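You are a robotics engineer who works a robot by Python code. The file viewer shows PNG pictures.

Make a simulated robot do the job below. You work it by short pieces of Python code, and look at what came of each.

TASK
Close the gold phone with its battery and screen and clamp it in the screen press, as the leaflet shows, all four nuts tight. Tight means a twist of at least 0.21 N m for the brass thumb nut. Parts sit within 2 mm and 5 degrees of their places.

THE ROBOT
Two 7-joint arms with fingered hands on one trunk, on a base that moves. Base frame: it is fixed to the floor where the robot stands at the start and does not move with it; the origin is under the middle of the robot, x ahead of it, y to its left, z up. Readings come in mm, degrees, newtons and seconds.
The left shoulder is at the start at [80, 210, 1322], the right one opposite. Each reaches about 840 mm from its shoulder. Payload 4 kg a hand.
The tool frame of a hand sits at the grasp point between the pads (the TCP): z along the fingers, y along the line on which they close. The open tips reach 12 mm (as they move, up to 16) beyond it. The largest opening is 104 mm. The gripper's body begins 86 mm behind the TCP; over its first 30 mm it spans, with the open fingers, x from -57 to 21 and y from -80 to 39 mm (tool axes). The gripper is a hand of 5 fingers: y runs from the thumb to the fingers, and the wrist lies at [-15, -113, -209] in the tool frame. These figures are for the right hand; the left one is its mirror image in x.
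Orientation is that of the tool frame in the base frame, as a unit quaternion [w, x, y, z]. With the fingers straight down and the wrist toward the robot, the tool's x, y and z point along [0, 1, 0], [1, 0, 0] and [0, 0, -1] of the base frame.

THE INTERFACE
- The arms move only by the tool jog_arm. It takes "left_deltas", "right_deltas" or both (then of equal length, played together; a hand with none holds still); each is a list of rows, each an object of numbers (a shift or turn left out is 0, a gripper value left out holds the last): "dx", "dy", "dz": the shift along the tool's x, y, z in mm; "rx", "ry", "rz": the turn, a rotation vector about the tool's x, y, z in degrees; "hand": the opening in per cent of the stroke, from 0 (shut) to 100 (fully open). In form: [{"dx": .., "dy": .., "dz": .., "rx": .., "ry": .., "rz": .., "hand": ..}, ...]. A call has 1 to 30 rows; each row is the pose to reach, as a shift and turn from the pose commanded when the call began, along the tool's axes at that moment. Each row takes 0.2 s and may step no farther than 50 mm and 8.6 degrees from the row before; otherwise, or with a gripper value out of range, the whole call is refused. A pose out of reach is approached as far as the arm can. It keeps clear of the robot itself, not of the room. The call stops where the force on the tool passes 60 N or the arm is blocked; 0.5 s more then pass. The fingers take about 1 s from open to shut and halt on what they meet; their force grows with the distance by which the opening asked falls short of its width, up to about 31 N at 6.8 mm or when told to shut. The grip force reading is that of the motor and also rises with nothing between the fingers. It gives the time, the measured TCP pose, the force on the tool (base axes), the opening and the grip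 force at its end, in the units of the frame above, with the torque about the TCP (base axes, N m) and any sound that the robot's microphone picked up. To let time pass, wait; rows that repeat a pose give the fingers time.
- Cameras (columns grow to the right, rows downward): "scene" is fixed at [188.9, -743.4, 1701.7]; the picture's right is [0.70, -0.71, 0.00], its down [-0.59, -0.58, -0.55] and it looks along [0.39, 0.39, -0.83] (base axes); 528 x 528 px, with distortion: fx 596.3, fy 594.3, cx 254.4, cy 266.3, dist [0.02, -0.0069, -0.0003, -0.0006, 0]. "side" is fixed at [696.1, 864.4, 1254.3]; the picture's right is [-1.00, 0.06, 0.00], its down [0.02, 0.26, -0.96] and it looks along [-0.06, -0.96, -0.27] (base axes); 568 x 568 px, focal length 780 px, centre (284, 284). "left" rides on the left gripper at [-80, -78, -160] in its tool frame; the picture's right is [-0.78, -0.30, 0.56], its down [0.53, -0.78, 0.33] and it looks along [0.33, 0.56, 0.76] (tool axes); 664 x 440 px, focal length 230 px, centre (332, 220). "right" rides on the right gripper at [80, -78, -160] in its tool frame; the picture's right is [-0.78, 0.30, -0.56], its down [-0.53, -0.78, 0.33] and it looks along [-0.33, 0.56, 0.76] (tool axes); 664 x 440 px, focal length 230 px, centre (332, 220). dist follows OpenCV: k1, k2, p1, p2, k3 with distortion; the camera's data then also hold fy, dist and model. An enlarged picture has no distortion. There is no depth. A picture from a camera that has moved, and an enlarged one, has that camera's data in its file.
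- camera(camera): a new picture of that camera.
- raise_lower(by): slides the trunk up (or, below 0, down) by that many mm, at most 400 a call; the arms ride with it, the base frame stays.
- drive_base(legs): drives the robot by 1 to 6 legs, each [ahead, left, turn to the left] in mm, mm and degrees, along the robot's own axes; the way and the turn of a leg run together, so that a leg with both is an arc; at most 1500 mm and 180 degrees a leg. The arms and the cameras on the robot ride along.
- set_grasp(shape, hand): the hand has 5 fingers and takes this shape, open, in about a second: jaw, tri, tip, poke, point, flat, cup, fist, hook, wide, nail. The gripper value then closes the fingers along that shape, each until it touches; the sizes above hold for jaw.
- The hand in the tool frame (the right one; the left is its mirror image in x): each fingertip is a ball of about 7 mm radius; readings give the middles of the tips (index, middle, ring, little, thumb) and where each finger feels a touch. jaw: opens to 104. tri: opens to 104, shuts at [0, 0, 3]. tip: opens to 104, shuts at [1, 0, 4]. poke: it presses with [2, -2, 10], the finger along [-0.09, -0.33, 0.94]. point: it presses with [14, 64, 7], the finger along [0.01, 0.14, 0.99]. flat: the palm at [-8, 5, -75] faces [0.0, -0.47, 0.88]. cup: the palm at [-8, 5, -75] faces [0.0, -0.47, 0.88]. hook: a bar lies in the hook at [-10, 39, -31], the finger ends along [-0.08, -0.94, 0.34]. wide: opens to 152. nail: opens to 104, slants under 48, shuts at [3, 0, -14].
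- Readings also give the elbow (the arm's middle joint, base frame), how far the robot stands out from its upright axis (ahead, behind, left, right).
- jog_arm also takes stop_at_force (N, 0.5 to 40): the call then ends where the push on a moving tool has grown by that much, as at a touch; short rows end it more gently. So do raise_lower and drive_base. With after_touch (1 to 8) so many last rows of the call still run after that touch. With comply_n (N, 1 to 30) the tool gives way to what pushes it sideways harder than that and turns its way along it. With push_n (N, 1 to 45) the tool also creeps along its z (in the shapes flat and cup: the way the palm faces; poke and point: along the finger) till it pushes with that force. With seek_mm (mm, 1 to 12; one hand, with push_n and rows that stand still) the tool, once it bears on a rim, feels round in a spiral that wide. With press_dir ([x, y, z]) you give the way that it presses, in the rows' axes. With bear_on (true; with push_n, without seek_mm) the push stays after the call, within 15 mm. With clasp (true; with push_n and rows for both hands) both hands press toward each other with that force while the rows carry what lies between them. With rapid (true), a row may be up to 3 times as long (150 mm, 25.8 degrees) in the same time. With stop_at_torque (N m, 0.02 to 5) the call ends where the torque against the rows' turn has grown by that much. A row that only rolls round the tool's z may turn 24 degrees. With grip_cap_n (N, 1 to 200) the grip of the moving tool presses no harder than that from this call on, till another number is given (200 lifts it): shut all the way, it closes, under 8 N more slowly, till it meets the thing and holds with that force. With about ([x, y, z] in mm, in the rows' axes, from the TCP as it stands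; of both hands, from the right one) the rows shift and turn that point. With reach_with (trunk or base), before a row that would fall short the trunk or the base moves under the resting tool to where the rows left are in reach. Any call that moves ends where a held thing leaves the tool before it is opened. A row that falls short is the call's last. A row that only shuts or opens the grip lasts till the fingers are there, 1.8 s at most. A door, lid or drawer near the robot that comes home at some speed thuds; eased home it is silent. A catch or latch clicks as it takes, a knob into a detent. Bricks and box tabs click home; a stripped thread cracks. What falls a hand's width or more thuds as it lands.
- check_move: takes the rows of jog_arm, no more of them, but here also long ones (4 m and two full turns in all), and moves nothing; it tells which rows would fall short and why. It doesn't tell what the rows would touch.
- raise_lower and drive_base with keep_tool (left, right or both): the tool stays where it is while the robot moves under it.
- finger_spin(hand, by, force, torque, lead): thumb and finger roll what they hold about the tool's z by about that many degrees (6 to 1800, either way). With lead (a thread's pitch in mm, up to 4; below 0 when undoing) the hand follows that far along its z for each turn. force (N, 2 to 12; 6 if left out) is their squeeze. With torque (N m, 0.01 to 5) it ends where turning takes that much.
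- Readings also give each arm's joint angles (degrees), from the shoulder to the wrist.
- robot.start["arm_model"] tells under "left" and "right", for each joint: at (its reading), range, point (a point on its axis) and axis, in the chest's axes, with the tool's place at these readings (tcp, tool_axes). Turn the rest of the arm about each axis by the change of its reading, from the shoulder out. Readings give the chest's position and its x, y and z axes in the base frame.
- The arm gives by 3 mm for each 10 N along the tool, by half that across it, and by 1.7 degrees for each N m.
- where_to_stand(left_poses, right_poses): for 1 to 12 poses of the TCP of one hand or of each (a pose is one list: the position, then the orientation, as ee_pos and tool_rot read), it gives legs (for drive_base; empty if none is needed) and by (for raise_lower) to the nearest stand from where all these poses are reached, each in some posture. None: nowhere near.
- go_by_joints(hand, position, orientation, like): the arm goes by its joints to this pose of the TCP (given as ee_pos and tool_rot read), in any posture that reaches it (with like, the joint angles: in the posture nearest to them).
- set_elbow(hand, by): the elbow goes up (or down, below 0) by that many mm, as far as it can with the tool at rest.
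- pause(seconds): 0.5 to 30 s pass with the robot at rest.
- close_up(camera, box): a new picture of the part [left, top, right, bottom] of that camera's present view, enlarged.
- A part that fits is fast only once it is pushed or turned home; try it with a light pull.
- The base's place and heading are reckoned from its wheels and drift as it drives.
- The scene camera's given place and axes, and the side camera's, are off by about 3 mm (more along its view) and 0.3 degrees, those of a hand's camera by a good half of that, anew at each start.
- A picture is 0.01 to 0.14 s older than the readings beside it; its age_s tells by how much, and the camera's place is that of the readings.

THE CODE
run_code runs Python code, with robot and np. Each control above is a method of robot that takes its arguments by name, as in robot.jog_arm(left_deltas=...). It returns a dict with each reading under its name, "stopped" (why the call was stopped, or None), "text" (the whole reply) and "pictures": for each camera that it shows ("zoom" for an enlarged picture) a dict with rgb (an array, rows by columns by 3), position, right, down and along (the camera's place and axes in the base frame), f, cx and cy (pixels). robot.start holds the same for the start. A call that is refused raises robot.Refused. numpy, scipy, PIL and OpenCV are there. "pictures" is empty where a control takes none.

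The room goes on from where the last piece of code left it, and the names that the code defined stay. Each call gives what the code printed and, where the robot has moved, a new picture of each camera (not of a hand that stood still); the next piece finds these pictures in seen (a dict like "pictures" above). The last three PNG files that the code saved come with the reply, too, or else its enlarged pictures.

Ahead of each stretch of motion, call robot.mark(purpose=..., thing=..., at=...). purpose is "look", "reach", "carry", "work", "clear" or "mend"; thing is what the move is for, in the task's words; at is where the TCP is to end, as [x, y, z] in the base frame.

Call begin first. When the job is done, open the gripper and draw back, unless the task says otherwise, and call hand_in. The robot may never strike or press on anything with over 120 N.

Request:
begin()

```text
The code runs in /workdir/runs/start0.
time_s: 0.0
left_ee_pos: [565.3, -102.0, 1142.1]
left_tool_rot: [-0.002, 0.707, 0.707, 0.0]
left_force: [-0.2, 0.5, -0.1]
left_wrist_torque: [-0.02, 0.02, -0.02]
left_finger_gap: 103.5
left_grasp_force: 0.0
left_shape: jaw
left_fingertips: [[-5.5, 58.1, 3.4], [11.3, 58.1, 4.2], [27.8, 60.7, -0.5], [43.4, 57.3, -19.6], [-0.7, -59.1, 1.9]]
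left_joint angles: [-27.8, 61.3, -19.8, 68.2, -6.7, -99.2, 39.3]
left_elbow: [307.5, 96.3, 1160.4]
right_ee_pos: [298.9, -391.6, 1052.6]
right_tool_rot: [-0.001, 0.707, 0.707, -0.001]
right_force: [-0.6, 0.1, -0.1]
right_wrist_torque: [-0.05, -0.01, 0.01]
right_finger_gap: 103.5
right_grasp_force: 0.1
right_shape: jaw
right_fingertips: [[5.2, 57.9, 3.1], [-10.7, 58.0, 4.0], [-27.8, 59.1, -0.4], [-43.8, 57.0, -19.2], [-0.2, -59.4, 1.9]]
right_joint angles: [63.5, 11.2, -1.6, 127.7, 36.0, -114.4, -39.3]
right_elbow: [95.4, -245.3, 1024.9]
trunk travel left (down, up): [-697.0, 143.0]
robot x, y, heading: [-0.7, -3.1, -0.0]
stands out: [642.0, 270.0, 296.0, 456.0]
chest position: [4.4, -1.5, 1320.6]
chest axes: [[1.0, 0.0, -0.0022], [0.0, 1.0, 0.0012], [0.0022, -0.0012, 1.0]]
at 0 s; pictures: scene, right, left, side
```

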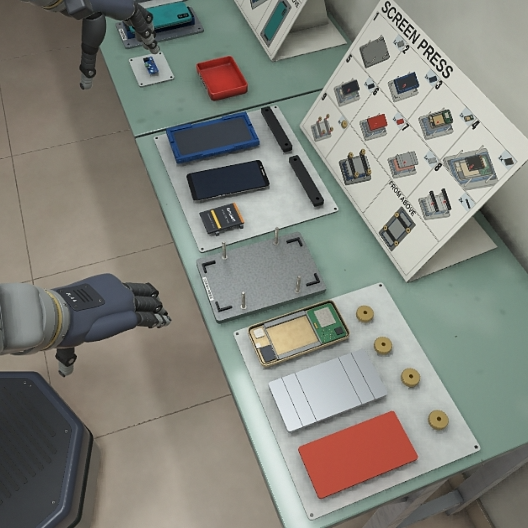

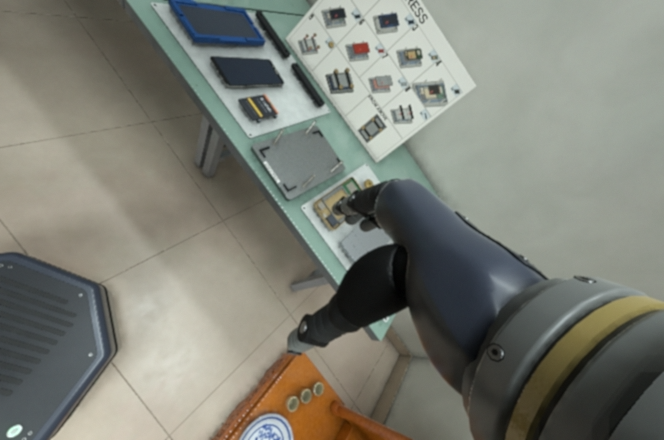

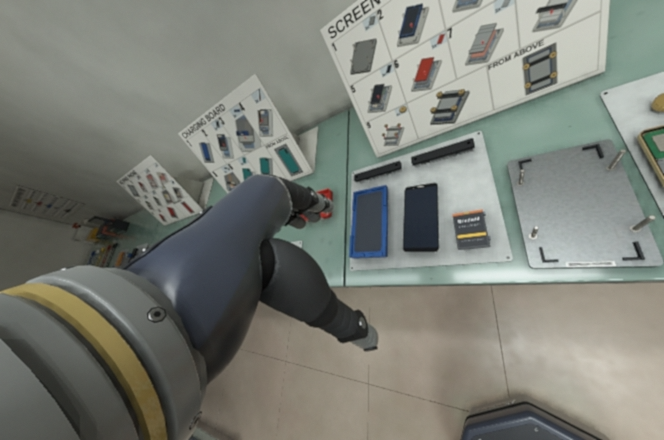

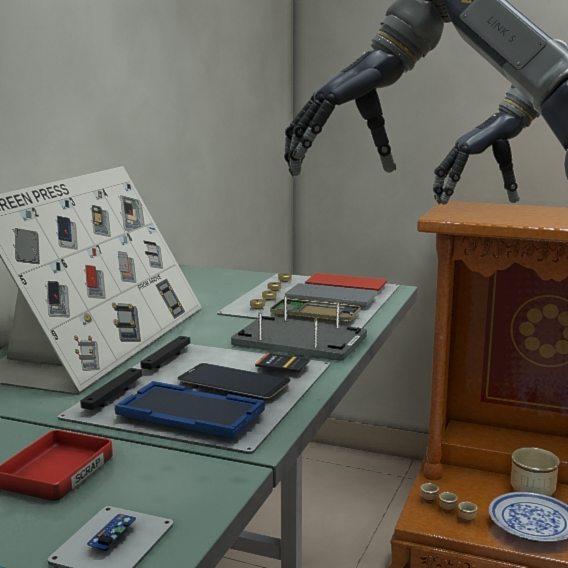

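```python
from PIL import Image
import cv2
def save(p,name):
    Image.fromarray(p['rgb']).save(name)
def zoom(cam,box,name=None):
    r=robot.close_up(camera=cam,box=box)
    p=r['pictures']['zoom']
    if name: save(p,name)
    return p
z1=zoom('scene',[300,0,528,285],'a.png')
print({k:(v if k!='rgb' else v.shape) for k,v in z1.items()})
z2=zoom('left',[310,0,620,165],'b.png')
z3=zoom('side',[0,160,210,400],'c.png')
print(robot.start.keys())
```

```text
{'position': array([ 188.9, -743.4, 1701.7]), 'right': array([ 0.7016, -0.7126,  0.    ]), 'down': array([-0.594 , -0.5849, -0.5524]), 'along': array([ 0.3936,  0.3875, -0.8336]), 'f': 1105.1, 'cx': 17.9, 'cy': 493.1, 'age_s': 0.034, 'rgb': (528, 528, 3)}
dict_keys(['stopped', 'text', 'time_s', 'left_ee_pos', 'left_tool_rot', 'left_force', 'left_wrist_torque', 'left_finger_gap', 'left_grasp_force', 'left_shape', 'left_fingertips', 'left_joint angles', 'left_elbow', 'right_ee_pos', 'right_tool_rot', 'right_force', 'right_wrist_torque', 'right_finger_gap', 'right_grasp_force', 'right_shape', 'right_fingertips', 'right_joint angles', 'right_elbow', 'trunk travel left (down, up)', 'robot x, y, heading', 'stands out', 'chest position', 'chest axes', 'pictures', 'arm_model'])
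at 0 s; pictures: a.png, b.png, c.png
```

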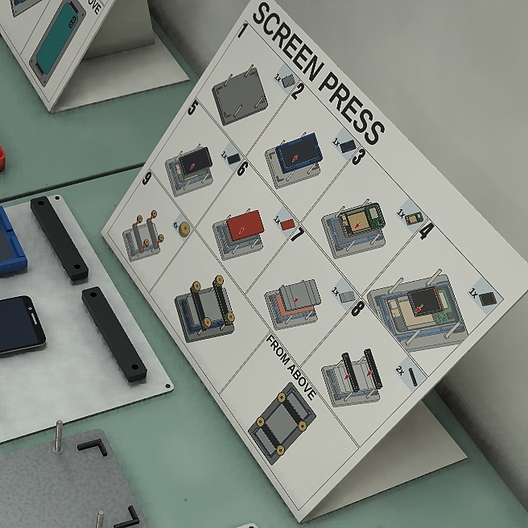

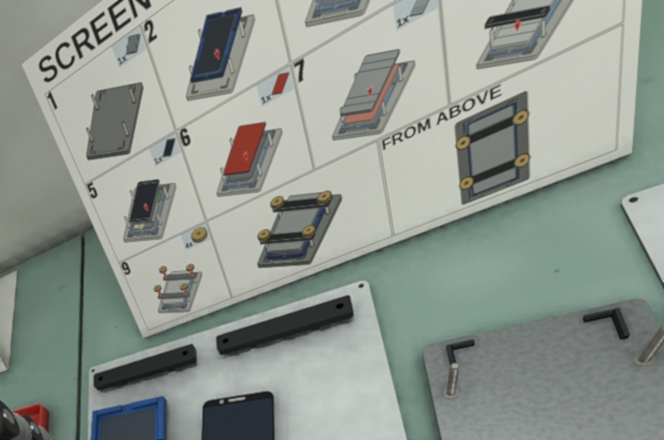

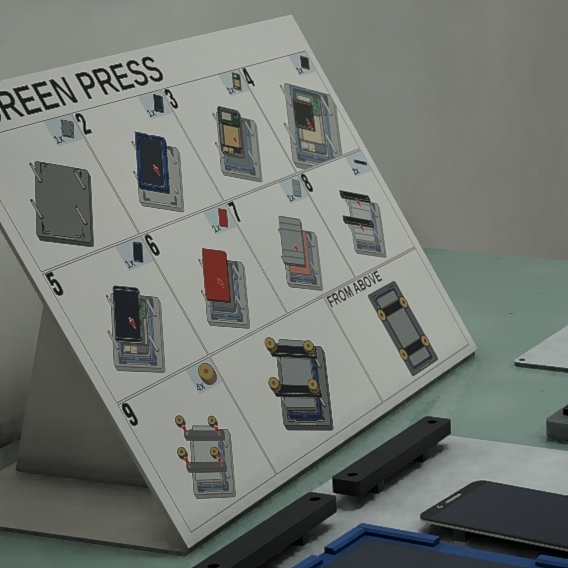

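```python
a=zoom('scene',[355,15,445,105],'a.png')
b=zoom('scene',[410,90,505,185],'b.png')
c=zoom('scene',[330,60,420,150],'c.png')
```

```text
at 0 s; pictures: a.png, b.png, c.png
```

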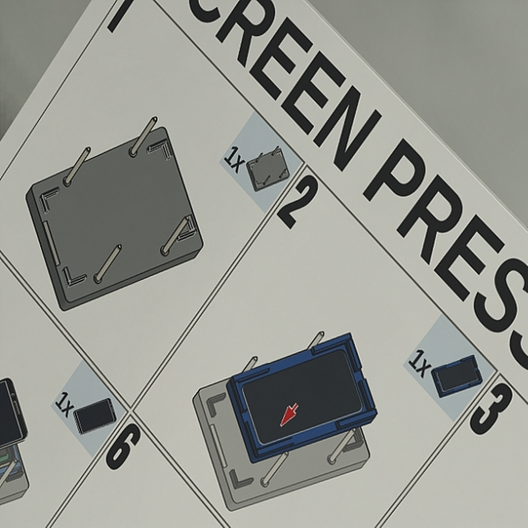

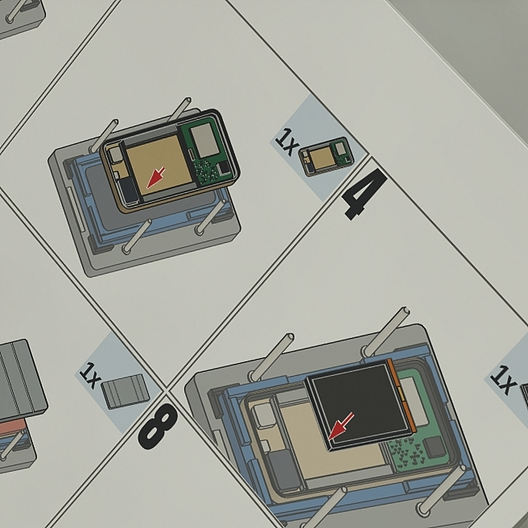

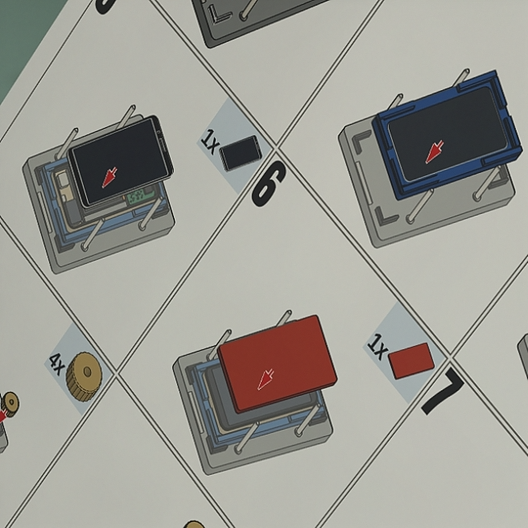

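```python
a=zoom('scene',[375,135,465,225],'a.png')
b=zoom('scene',[300,100,390,190],'b.png')
c=zoom('scene',[360,180,450,270],'c.png')
```

```text
at 0 s; pictures: a.png, b.png, c.png
```

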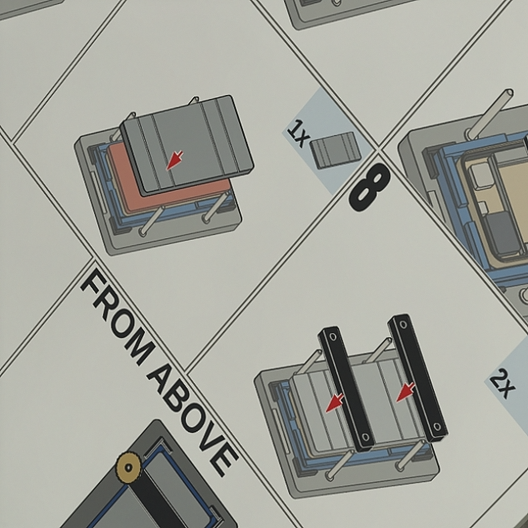

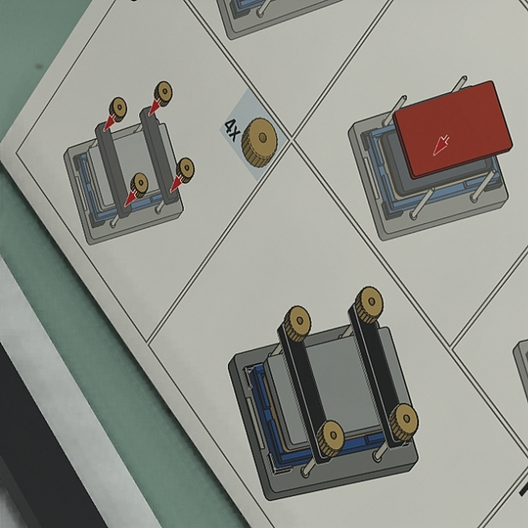

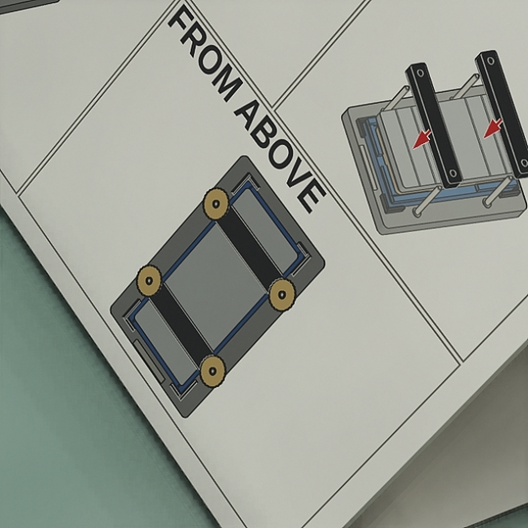

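```python
a=zoom('scene',[438,120,528,210],'a.png')
b=zoom('scene',[150,90,350,260],'b.png')
c=zoom('scene',[185,215,345,335],'c.png')
```

```text
at 0 s; pictures: a.png, b.png, c.png
```

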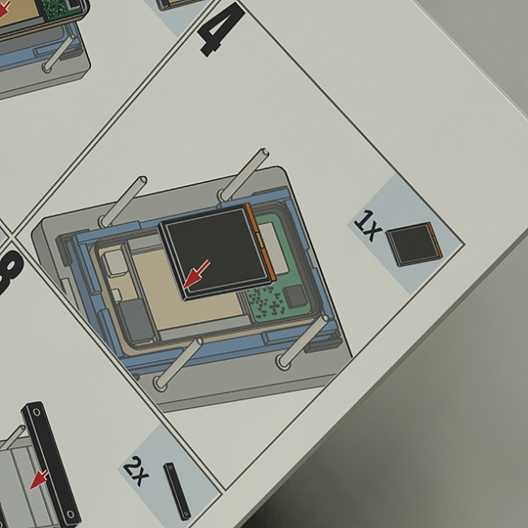

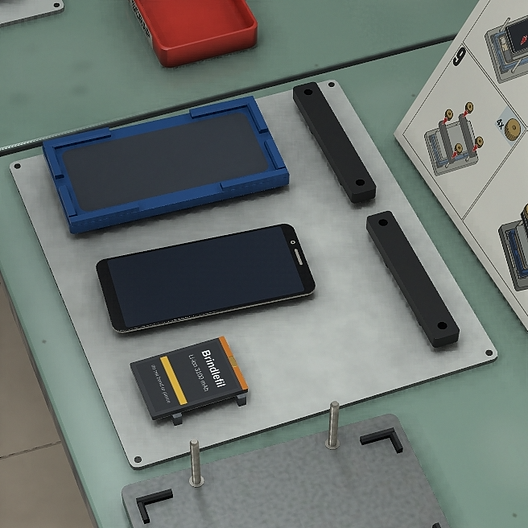

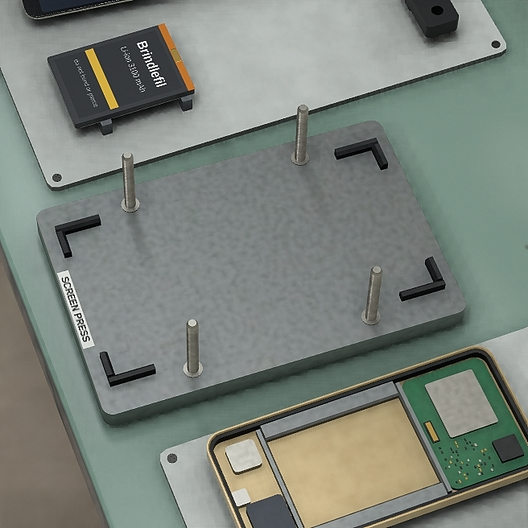

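```python
a=zoom('scene',[225,275,485,528],'a.png')
b=zoom('side',[210,230,410,380],'b.png')
c=zoom('side',[60,300,330,470],'c.png')
```

```text
at 0 s; pictures: a.png, b.png, c.png
```

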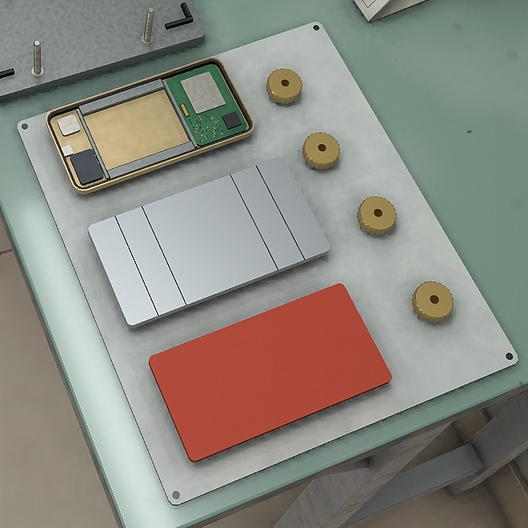

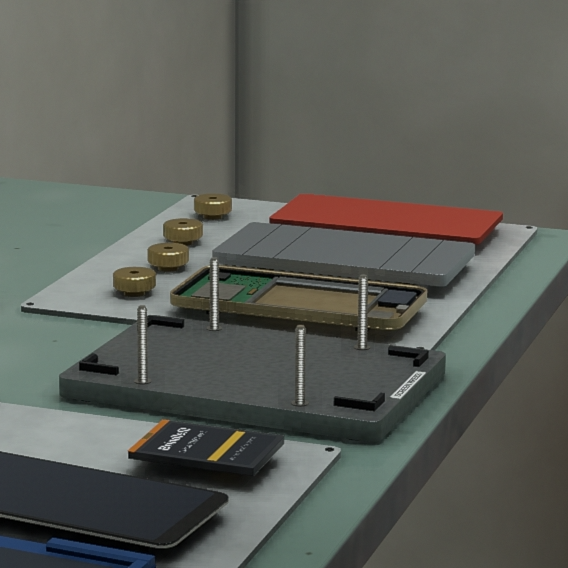

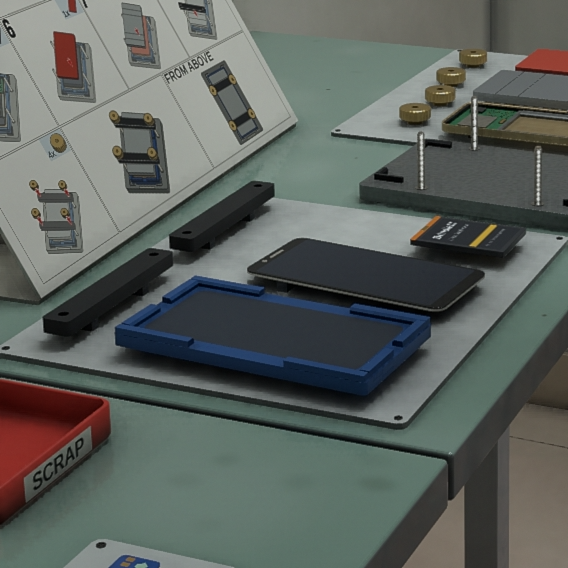

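```python
from scipy.spatial.transform import Rotation as Rot
from scipy.optimize import least_squares
import pickle, copy
np.set_printoptions(precision=2,suppress=True,linewidth=160)
def ray(p,u,v):
    d=np.array(p['right'])*(u-p['cx'])/p['f']+np.array(p['down'])*(v-p['cy'])/p.get('fy',p['f'])+np.array(p['along'])
    return np.array(p['position'],float),d/np.linalg.norm(d)
def onz(p,u,v,z):
    o,d=ray(p,u,v); return o+d*(z-o[2])/d[2]
def proj(p,X):
    X=np.atleast_2d(X)-np.array(p['position'])
    z=X@p['along']
    return np.stack([p['cx']+p['f']*(X@p['right'])/z,p['cy']+p.get('fy',p['f'])*(X@p['down'])/z],-1).squeeze()
def tri(*obs):
    A=np.zeros((3,3));b=np.zeros(3);rs=[]
    for p,u,v in obs:
        o,d=ray(p,u,v);M=np.eye(3)-np.outer(d,d);A+=M;b+=M@o;rs.append((o,M))
    X=np.linalg.solve(A,b)
    return X,[round(float(np.linalg.norm(M@(X-o))),2) for o,M in rs]
Z={}
Z['s_base']=zoom('scene',[190,210,335,355],'a.png')
Z['d_base']=zoom('side',[225,260,375,410],'b.png')
Z['l_base']=zoom('left',[490,130,664,280],'c.png')
for k in Z: print(k,{kk:(v if kk!='rgb' else v.shape) for kk,v in Z[k].items()})
print(robot.start['arm_model'])
```

```text
s_base {'position': array([ 188.9, -743.4, 1701.7]), 'right': array([ 0.7 , -0.71,  0.  ]), 'down': array([-0.59, -0.58, -0.55]), 'along': array([ 0.39,  0.39, -0.83]), 'f': 2164.4, 'cx': 234.4, 'cy': 204.8, 'age_s': 0.034, 'rgb': (528, 528, 3)}
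d_base {'position': array([ 696.1,  864.4, 1254.3]), 'right': array([-1.  ,  0.06,  0.  ]), 'down': array([ 0.02,  0.26, -0.96]), 'along': array([-0.06, -0.96, -0.27]), 'f': 2954.7, 'cx': 223.4, 'cy': 90.9, 'age_s': 0.032, 'rgb': (568, 568, 3)}
l_base {'position': array([ 488.1, -182.2, 1301.7]), 'right': array([-0.3 , -0.78, -0.56]), 'down': array([-0.78,  0.54, -0.33]), 'along': array([ 0.55,  0.34, -0.76]), 'f': 676.1, 'cx': -309.9, 'cy': 264.0, 'age_s': 0.03, 'rgb': (440, 664, 3)}
{'left': {'at': [-27.79, 61.26, -19.76, 68.19, -6.67, -99.18, 39.33], 'range': [[-107.0, 107.0], [-66.0, 124.0], [-147.0, 147.0], [2.0, 147.0], [-164.0, 164.0], [-115.0, 115.0], [-172.0, 172.0]], 'point': [[77.0, 211.7, 70.0], [77.1, 211.7, 0.0], [147.0, 174.8, -43.1], [305.3, 99.0, -160.1], [341.9, 42.9, -88.5], [446.4, -84.6, 31.7], [488.7, -84.6, -24.0]], 'axis': [[-0.0022, 0.0012, 1.0], [-0.4662, -0.8847, 0.0001], [-0.7768, 0.4093, 0.4786], [-0.5819, -0.7572, -0.2968], [-0.5123, 0.6247, -0.5894], [-0.5046, -0.7742, -0.382], [-0.6043, 0.0007, 0.7968]], 'slides': [False, False, False, False, False, False, False], 'tcp': [560.5, -99.8, -177.1], 'tool_axes': [[-0.0005, 1.0, -0.0013], [1.0, 0.0005, 0.0031], [0.0031, -0.0013, -1.0]]}, 'right': {'at': [63.46, 11.23, -1.58, 127.75, 36.02, -114.4, -39.34], 'range': [[-107.0, 107.0], [-66.0, 124.0], [-147.0, 147.0], [2.0, 147.0], [-164.0, 164.0], [-115.0, 115.0], [-172.0, 172.0]], 'point': [[77.0, -208.3, 70.5], [77.1, -208.3, 0.5], [85.1, -224.1, -87.7], [94.6, -243.7, -297.5], [117.4, -285.6, -211.9], [180.9, -403.2, -57.7], [223.2, -403.3, -113.5]], 'axis': [[0.0022, -0.0012, -1.0], [-0.8946, -0.4469, -0.0014], [0.0891, -0.1754, -0.9805], [-0.8822, -0.4709, 0.004], [0.3111, -0.5763, 0.7557], [-0.5056, -0.7737, -0.3818], [0.6044, -0.0018, -0.7967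]], 'slides': [False, False, False, False, False, False, False], 'tcp': [295.0, -388.6, -266.6], 'tool_axes': [[0.0007, 1.0, -0.0017], [1.0, -0.0007, 0.0032], [0.0032, -0.0017, -1.0]]}}
at 0 s; pictures: a.png, b.png, c.png
```

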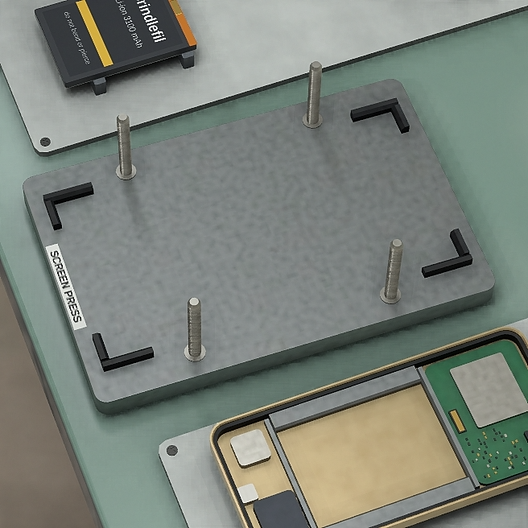

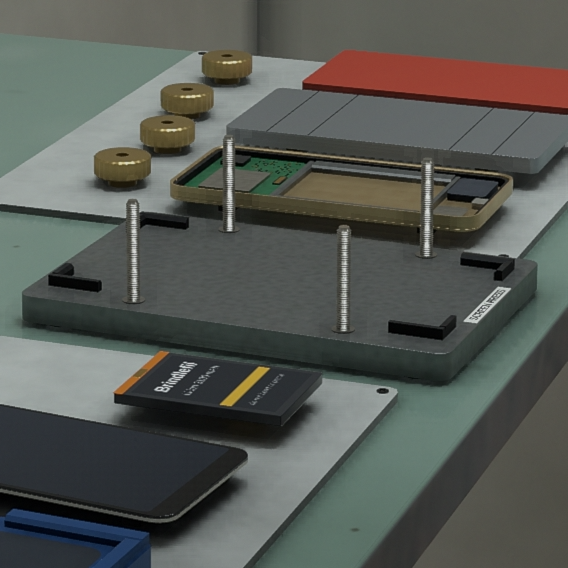

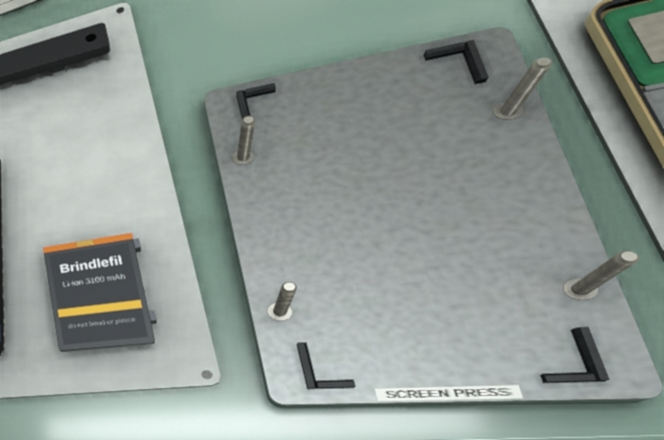

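```python
S,D,L=Z['s_base'],Z['d_base'],Z['l_base']
pts={'NLt':((123,118),(344,228),(289,287)),'NLb':((126,174),(344,330),(281,312)),
'FLt':((316,65),(133,202),(248,120)),'FLb':((314,122),(134,300),(244,158)),
'NRt':((194,301),(428,160),(629,257)),'NRb':((195,353),(427,256),(580,290)),
'FRt':((397,243),(229,138),(543,63)),'FRb':((391,296),(229,231),(506,112))}
for k,(s,d,l) in pts.items():
    print(k,tri((S,*s),(D,*d),(L,*l)),tri((S,*s),(D,*d)),tri((S,*s),(L,*l)))
np.set_printoptions(precision=5)
for p in (S,D,L): print(p['position'],p['right'],p['down'],p['along'])
np.set_printoptions(precision=2)
Z['r_base']=zoom('right',[240,110,360,210],'a.png')
```

```text
NLt (array([ 575.54, -291.16,  878.38]), [1.71, 2.0, 2.57]) (array([ 575.36, -288.79,  877.64]), [0.72, 0.72]) (array([ 574.82, -291.9 ,  882.95]), [1.13, 1.13])
NLb (array([ 574.93, -291.64,  833.44]), [1.83, 1.87, 2.85]) (array([ 574.55, -289.29,  832.77]), [0.43, 0.43]) (array([ 574.19, -292.42,  838.19]), [1.54, 1.54])
FLt (array([ 661.47, -333.79,  878.15]), [1.45, 2.37, 2.49]) (array([ 661.23, -331.81,  877.26]), [1.16, 1.16]) (array([ 660.49, -334.28,  882.42]), [0.79, 0.79])
FLb (array([ 661.07, -334.51,  833.28]), [1.1, 1.74, 1.89]) (array([ 660.85, -333.05,  832.69]), [0.85, 0.85]) (array([ 660.33, -334.92,  836.67]), [0.64, 0.64])
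NRt (array([ 528.45, -385.64,  878.63]), [1.59, 2.13, 2.71]) (array([ 528.25, -383.41,  877.61]), [0.66, 0.66]) (array([ 528.2 , -385.89,  882.54]), [1.26, 1.26])
NRb (array([ 528.15, -385.9 ,  833.39]), [1.59, 2.01, 2.88]) (array([ 527.66, -383.86,  832.53]), [0.5, 0.5]) (array([ 528.02, -386.18,  837.11]), [1.62, 1.62])
FRt (array([ 614.36, -428.46,  877.83]), [1.14, 2.12, 2.32]) (array([ 614.15, -426.83,  876.85]), [0.92, 0.92]) (array([ 613.93, -428.53,  881.11]), [0.88, 0.88])
FRb (array([ 614.4 , -428.63,  832.73]), [0.94, 1.84, 2.35]) (array([ 613.83, -427.4 ,  831.95]), [0.64, 0.64]) (array([ 614.28, -428.74,  835.27]), [1.26, 1.26])
[ 188.9 -743.4 1701.7] [ 0.7016 -0.7126  0.    ] [-0.594  -0.5849 -0.5524] [ 0.3936  0.3875 -0.8336]
[ 696.1  864.4 1254.3] [-0.9981  0.062   0.    ] [ 0.0164  0.2645 -0.9642] [-0.0598 -0.9624 -0.265 ]
[ 488.1 -182.2 1301.7] [-0.2966 -0.7753 -0.5578] [-0.7774  0.5352 -0.3306] [ 0.5548  0.3355 -0.7613]
at 0 s; pictures: a.png
```

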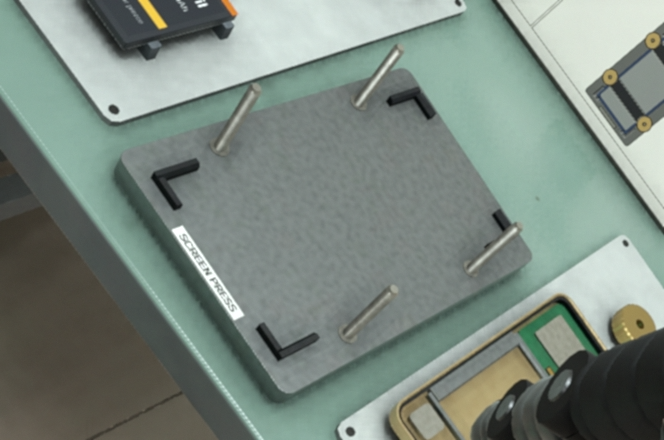

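```python
import time
SIZE={'scene':(528,528),'side':(568,568),'left':(664,440),'right':(664,440)}
F0={'scene':(596.3,254.4,266.3),'side':(780,284,284),'left':(230,332,220),'right':(230,332,220)}
def mosaic(cam,box,k=6):
    W,H=SIZE[cam]; w,h=W/k,H/k
    l,t,r,b=box
    nx=max(1,int(np.ceil((r-l-6)/(w-6)))); ny=max(1,int(np.ceil((b-t-6)/(h-6))))
    xs=np.linspace(l,max(l,r-w),nx); ys=np.linspace(t,max(t,b-h),ny)
    f0,cx0,cy0=F0[cam]; f=f0*k
    CW,CH=int((r-l)*k),int((b-t)*k); cx,cy=(cx0-l)*k,(cy0-t)*k
    acc=np.zeros((CH,CW,3),np.float32); wt=np.zeros((CH,CW),np.float32)
    for y in ys:
        for x in xs:
            x0=int(round(min(max(x,0),W-np.ceil(w))));y0=int(round(min(max(y,0),H-np.ceil(h))))
            p=zoom(cam,[x0,y0,x0+int(np.ceil(w)),y0+int(np.ceil(h))])
            s=f/p['f']
            # pixel centres at i+0.5
            M=np.array([[s,0,cx-s*p['cx']+0.5*s-0.5],[0,s,cy-s*p['cy']+0.5*s-0.5]])
            hh,ww=p['rgb'].shape[:2]
            m=np.minimum.outer(np.minimum(np.arange(hh)+1,hh-np.arange(hh)),np.minimum(np.arange(ww)+1,ww-np.arange(ww))).astype(np.float32).clip(0,30)
            mm=cv2.warpAffine(m,M,(CW,CH))
            acc+=cv2.warpAffine(p['rgb'].astype(np.float32),M,(CW,CH),flags=cv2.INTER_CUBIC,borderMode=cv2.BORDER_REPLICATE)*mm[...,None]; wt+=mm
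    out=dict(p); out.update(rgb=(acc/np.maximum(wt,1e-6)[...,None]).clip(0,255).astype(np.uint8),f=f,cx=cx,cy=cy,cam=cam)
    return out
t0=time.time()
MS=mosaic('scene',[140,90,490,528]); MD=mosaic('side',[50,250,430,470]); ML=mosaic('left',[335,80,664,290]); MR=mosaic('right',[140,0,400,280])
print(time.time()-t0)
pickle.dump((MS,MD,ML,MR),open('m0.pkl','wb'))
save(MS,'MS.png');save(MD,'MD.png');save(ML,'ML.png');
```

```text
93.97143125534058
at 0 s; pictures: ML.png
```

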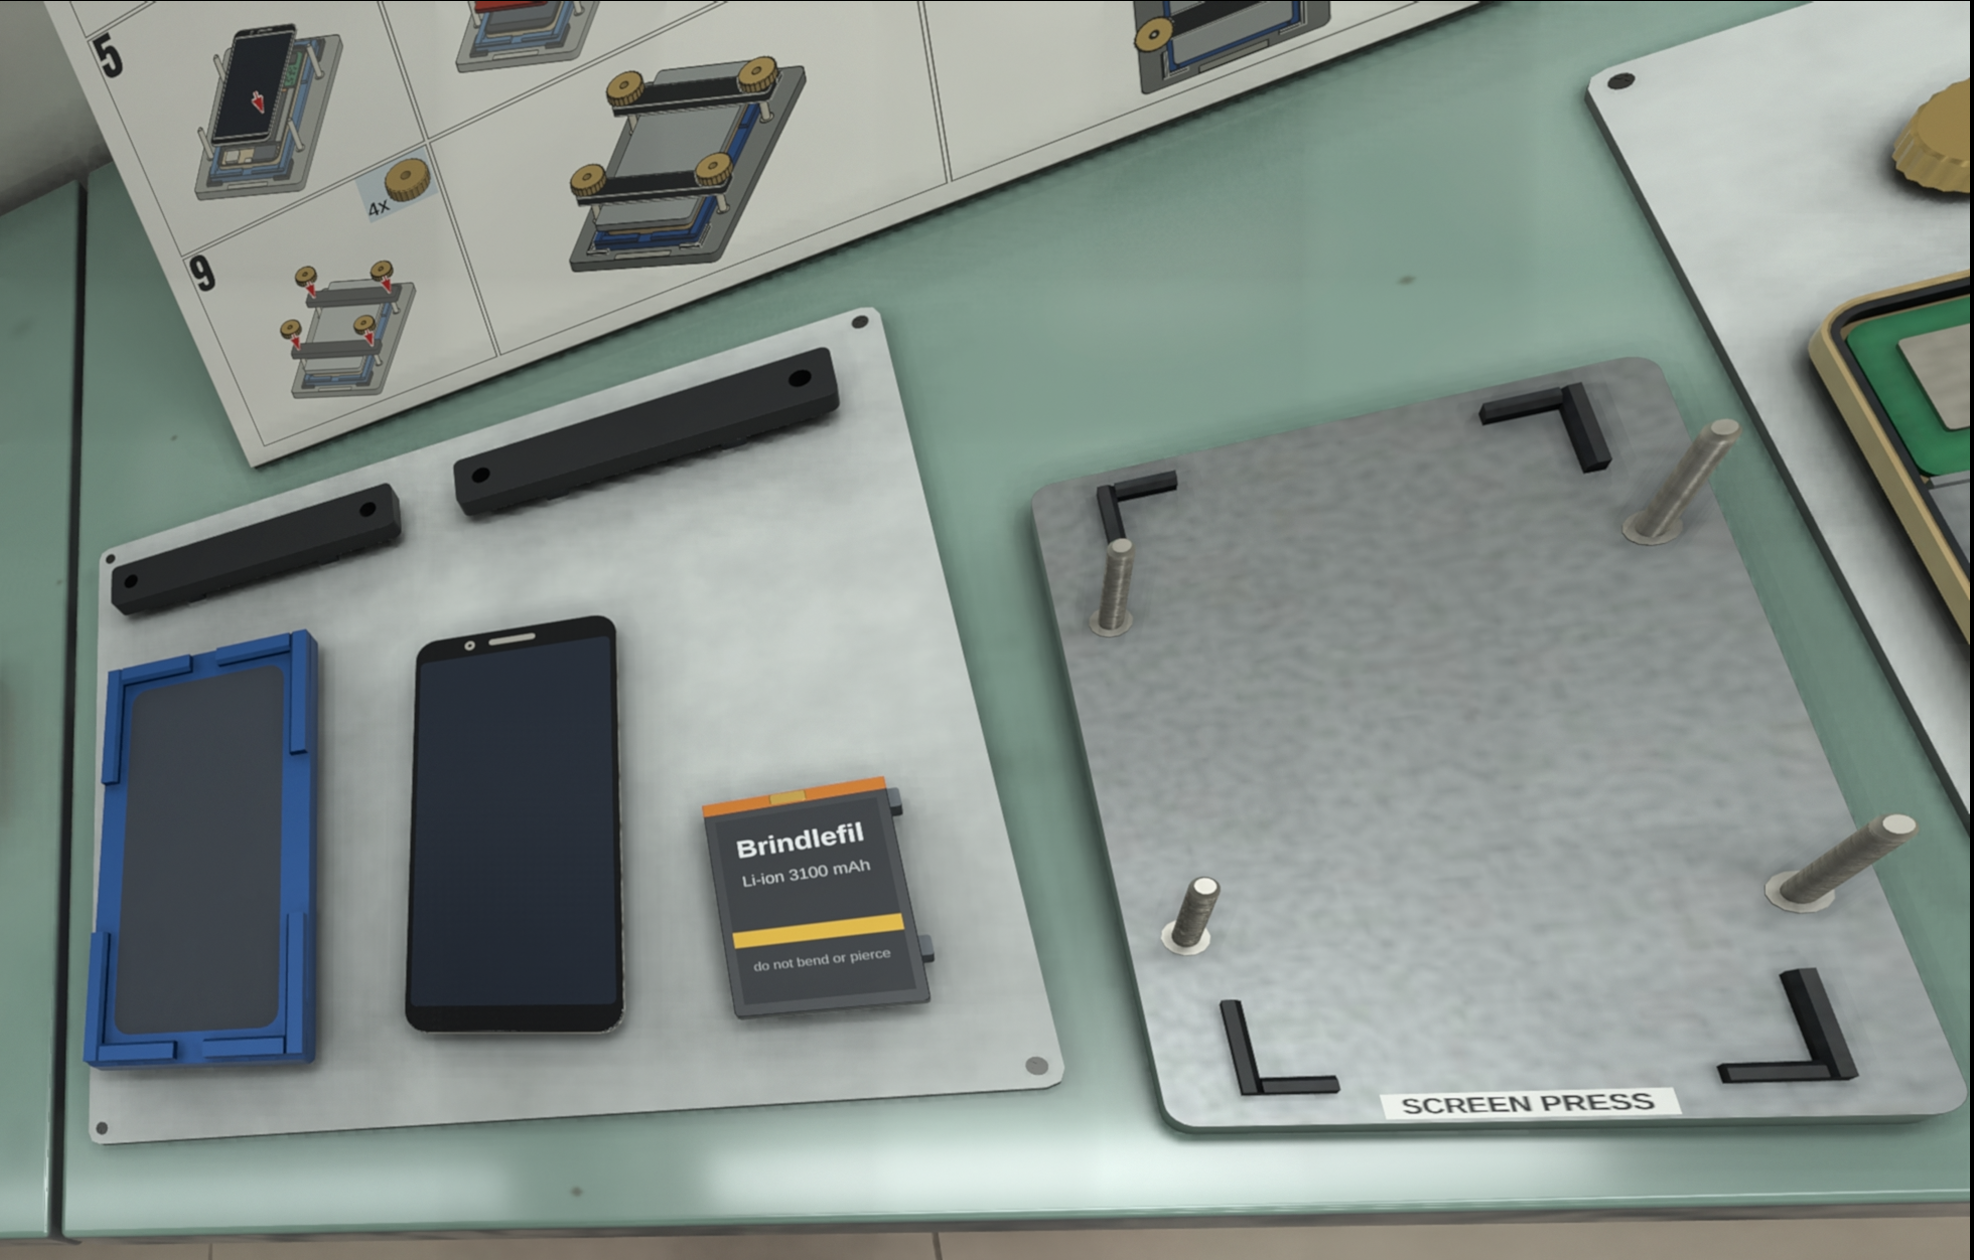

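```python
import os
print(os.getcwd(), os.listdir('.'))
save(MR,'MR.png')
```

```text
/workdir/runs/start0 ['now.json', '.link', 'm0.pkl', '.new', 'a.png', 'MS.png', '.mark', 'c.png', '.shown', 'ML.png', 'printed.txt', 'pics', 'MD.png', 'b.png']
at 0 s; pictures: MR.png
```

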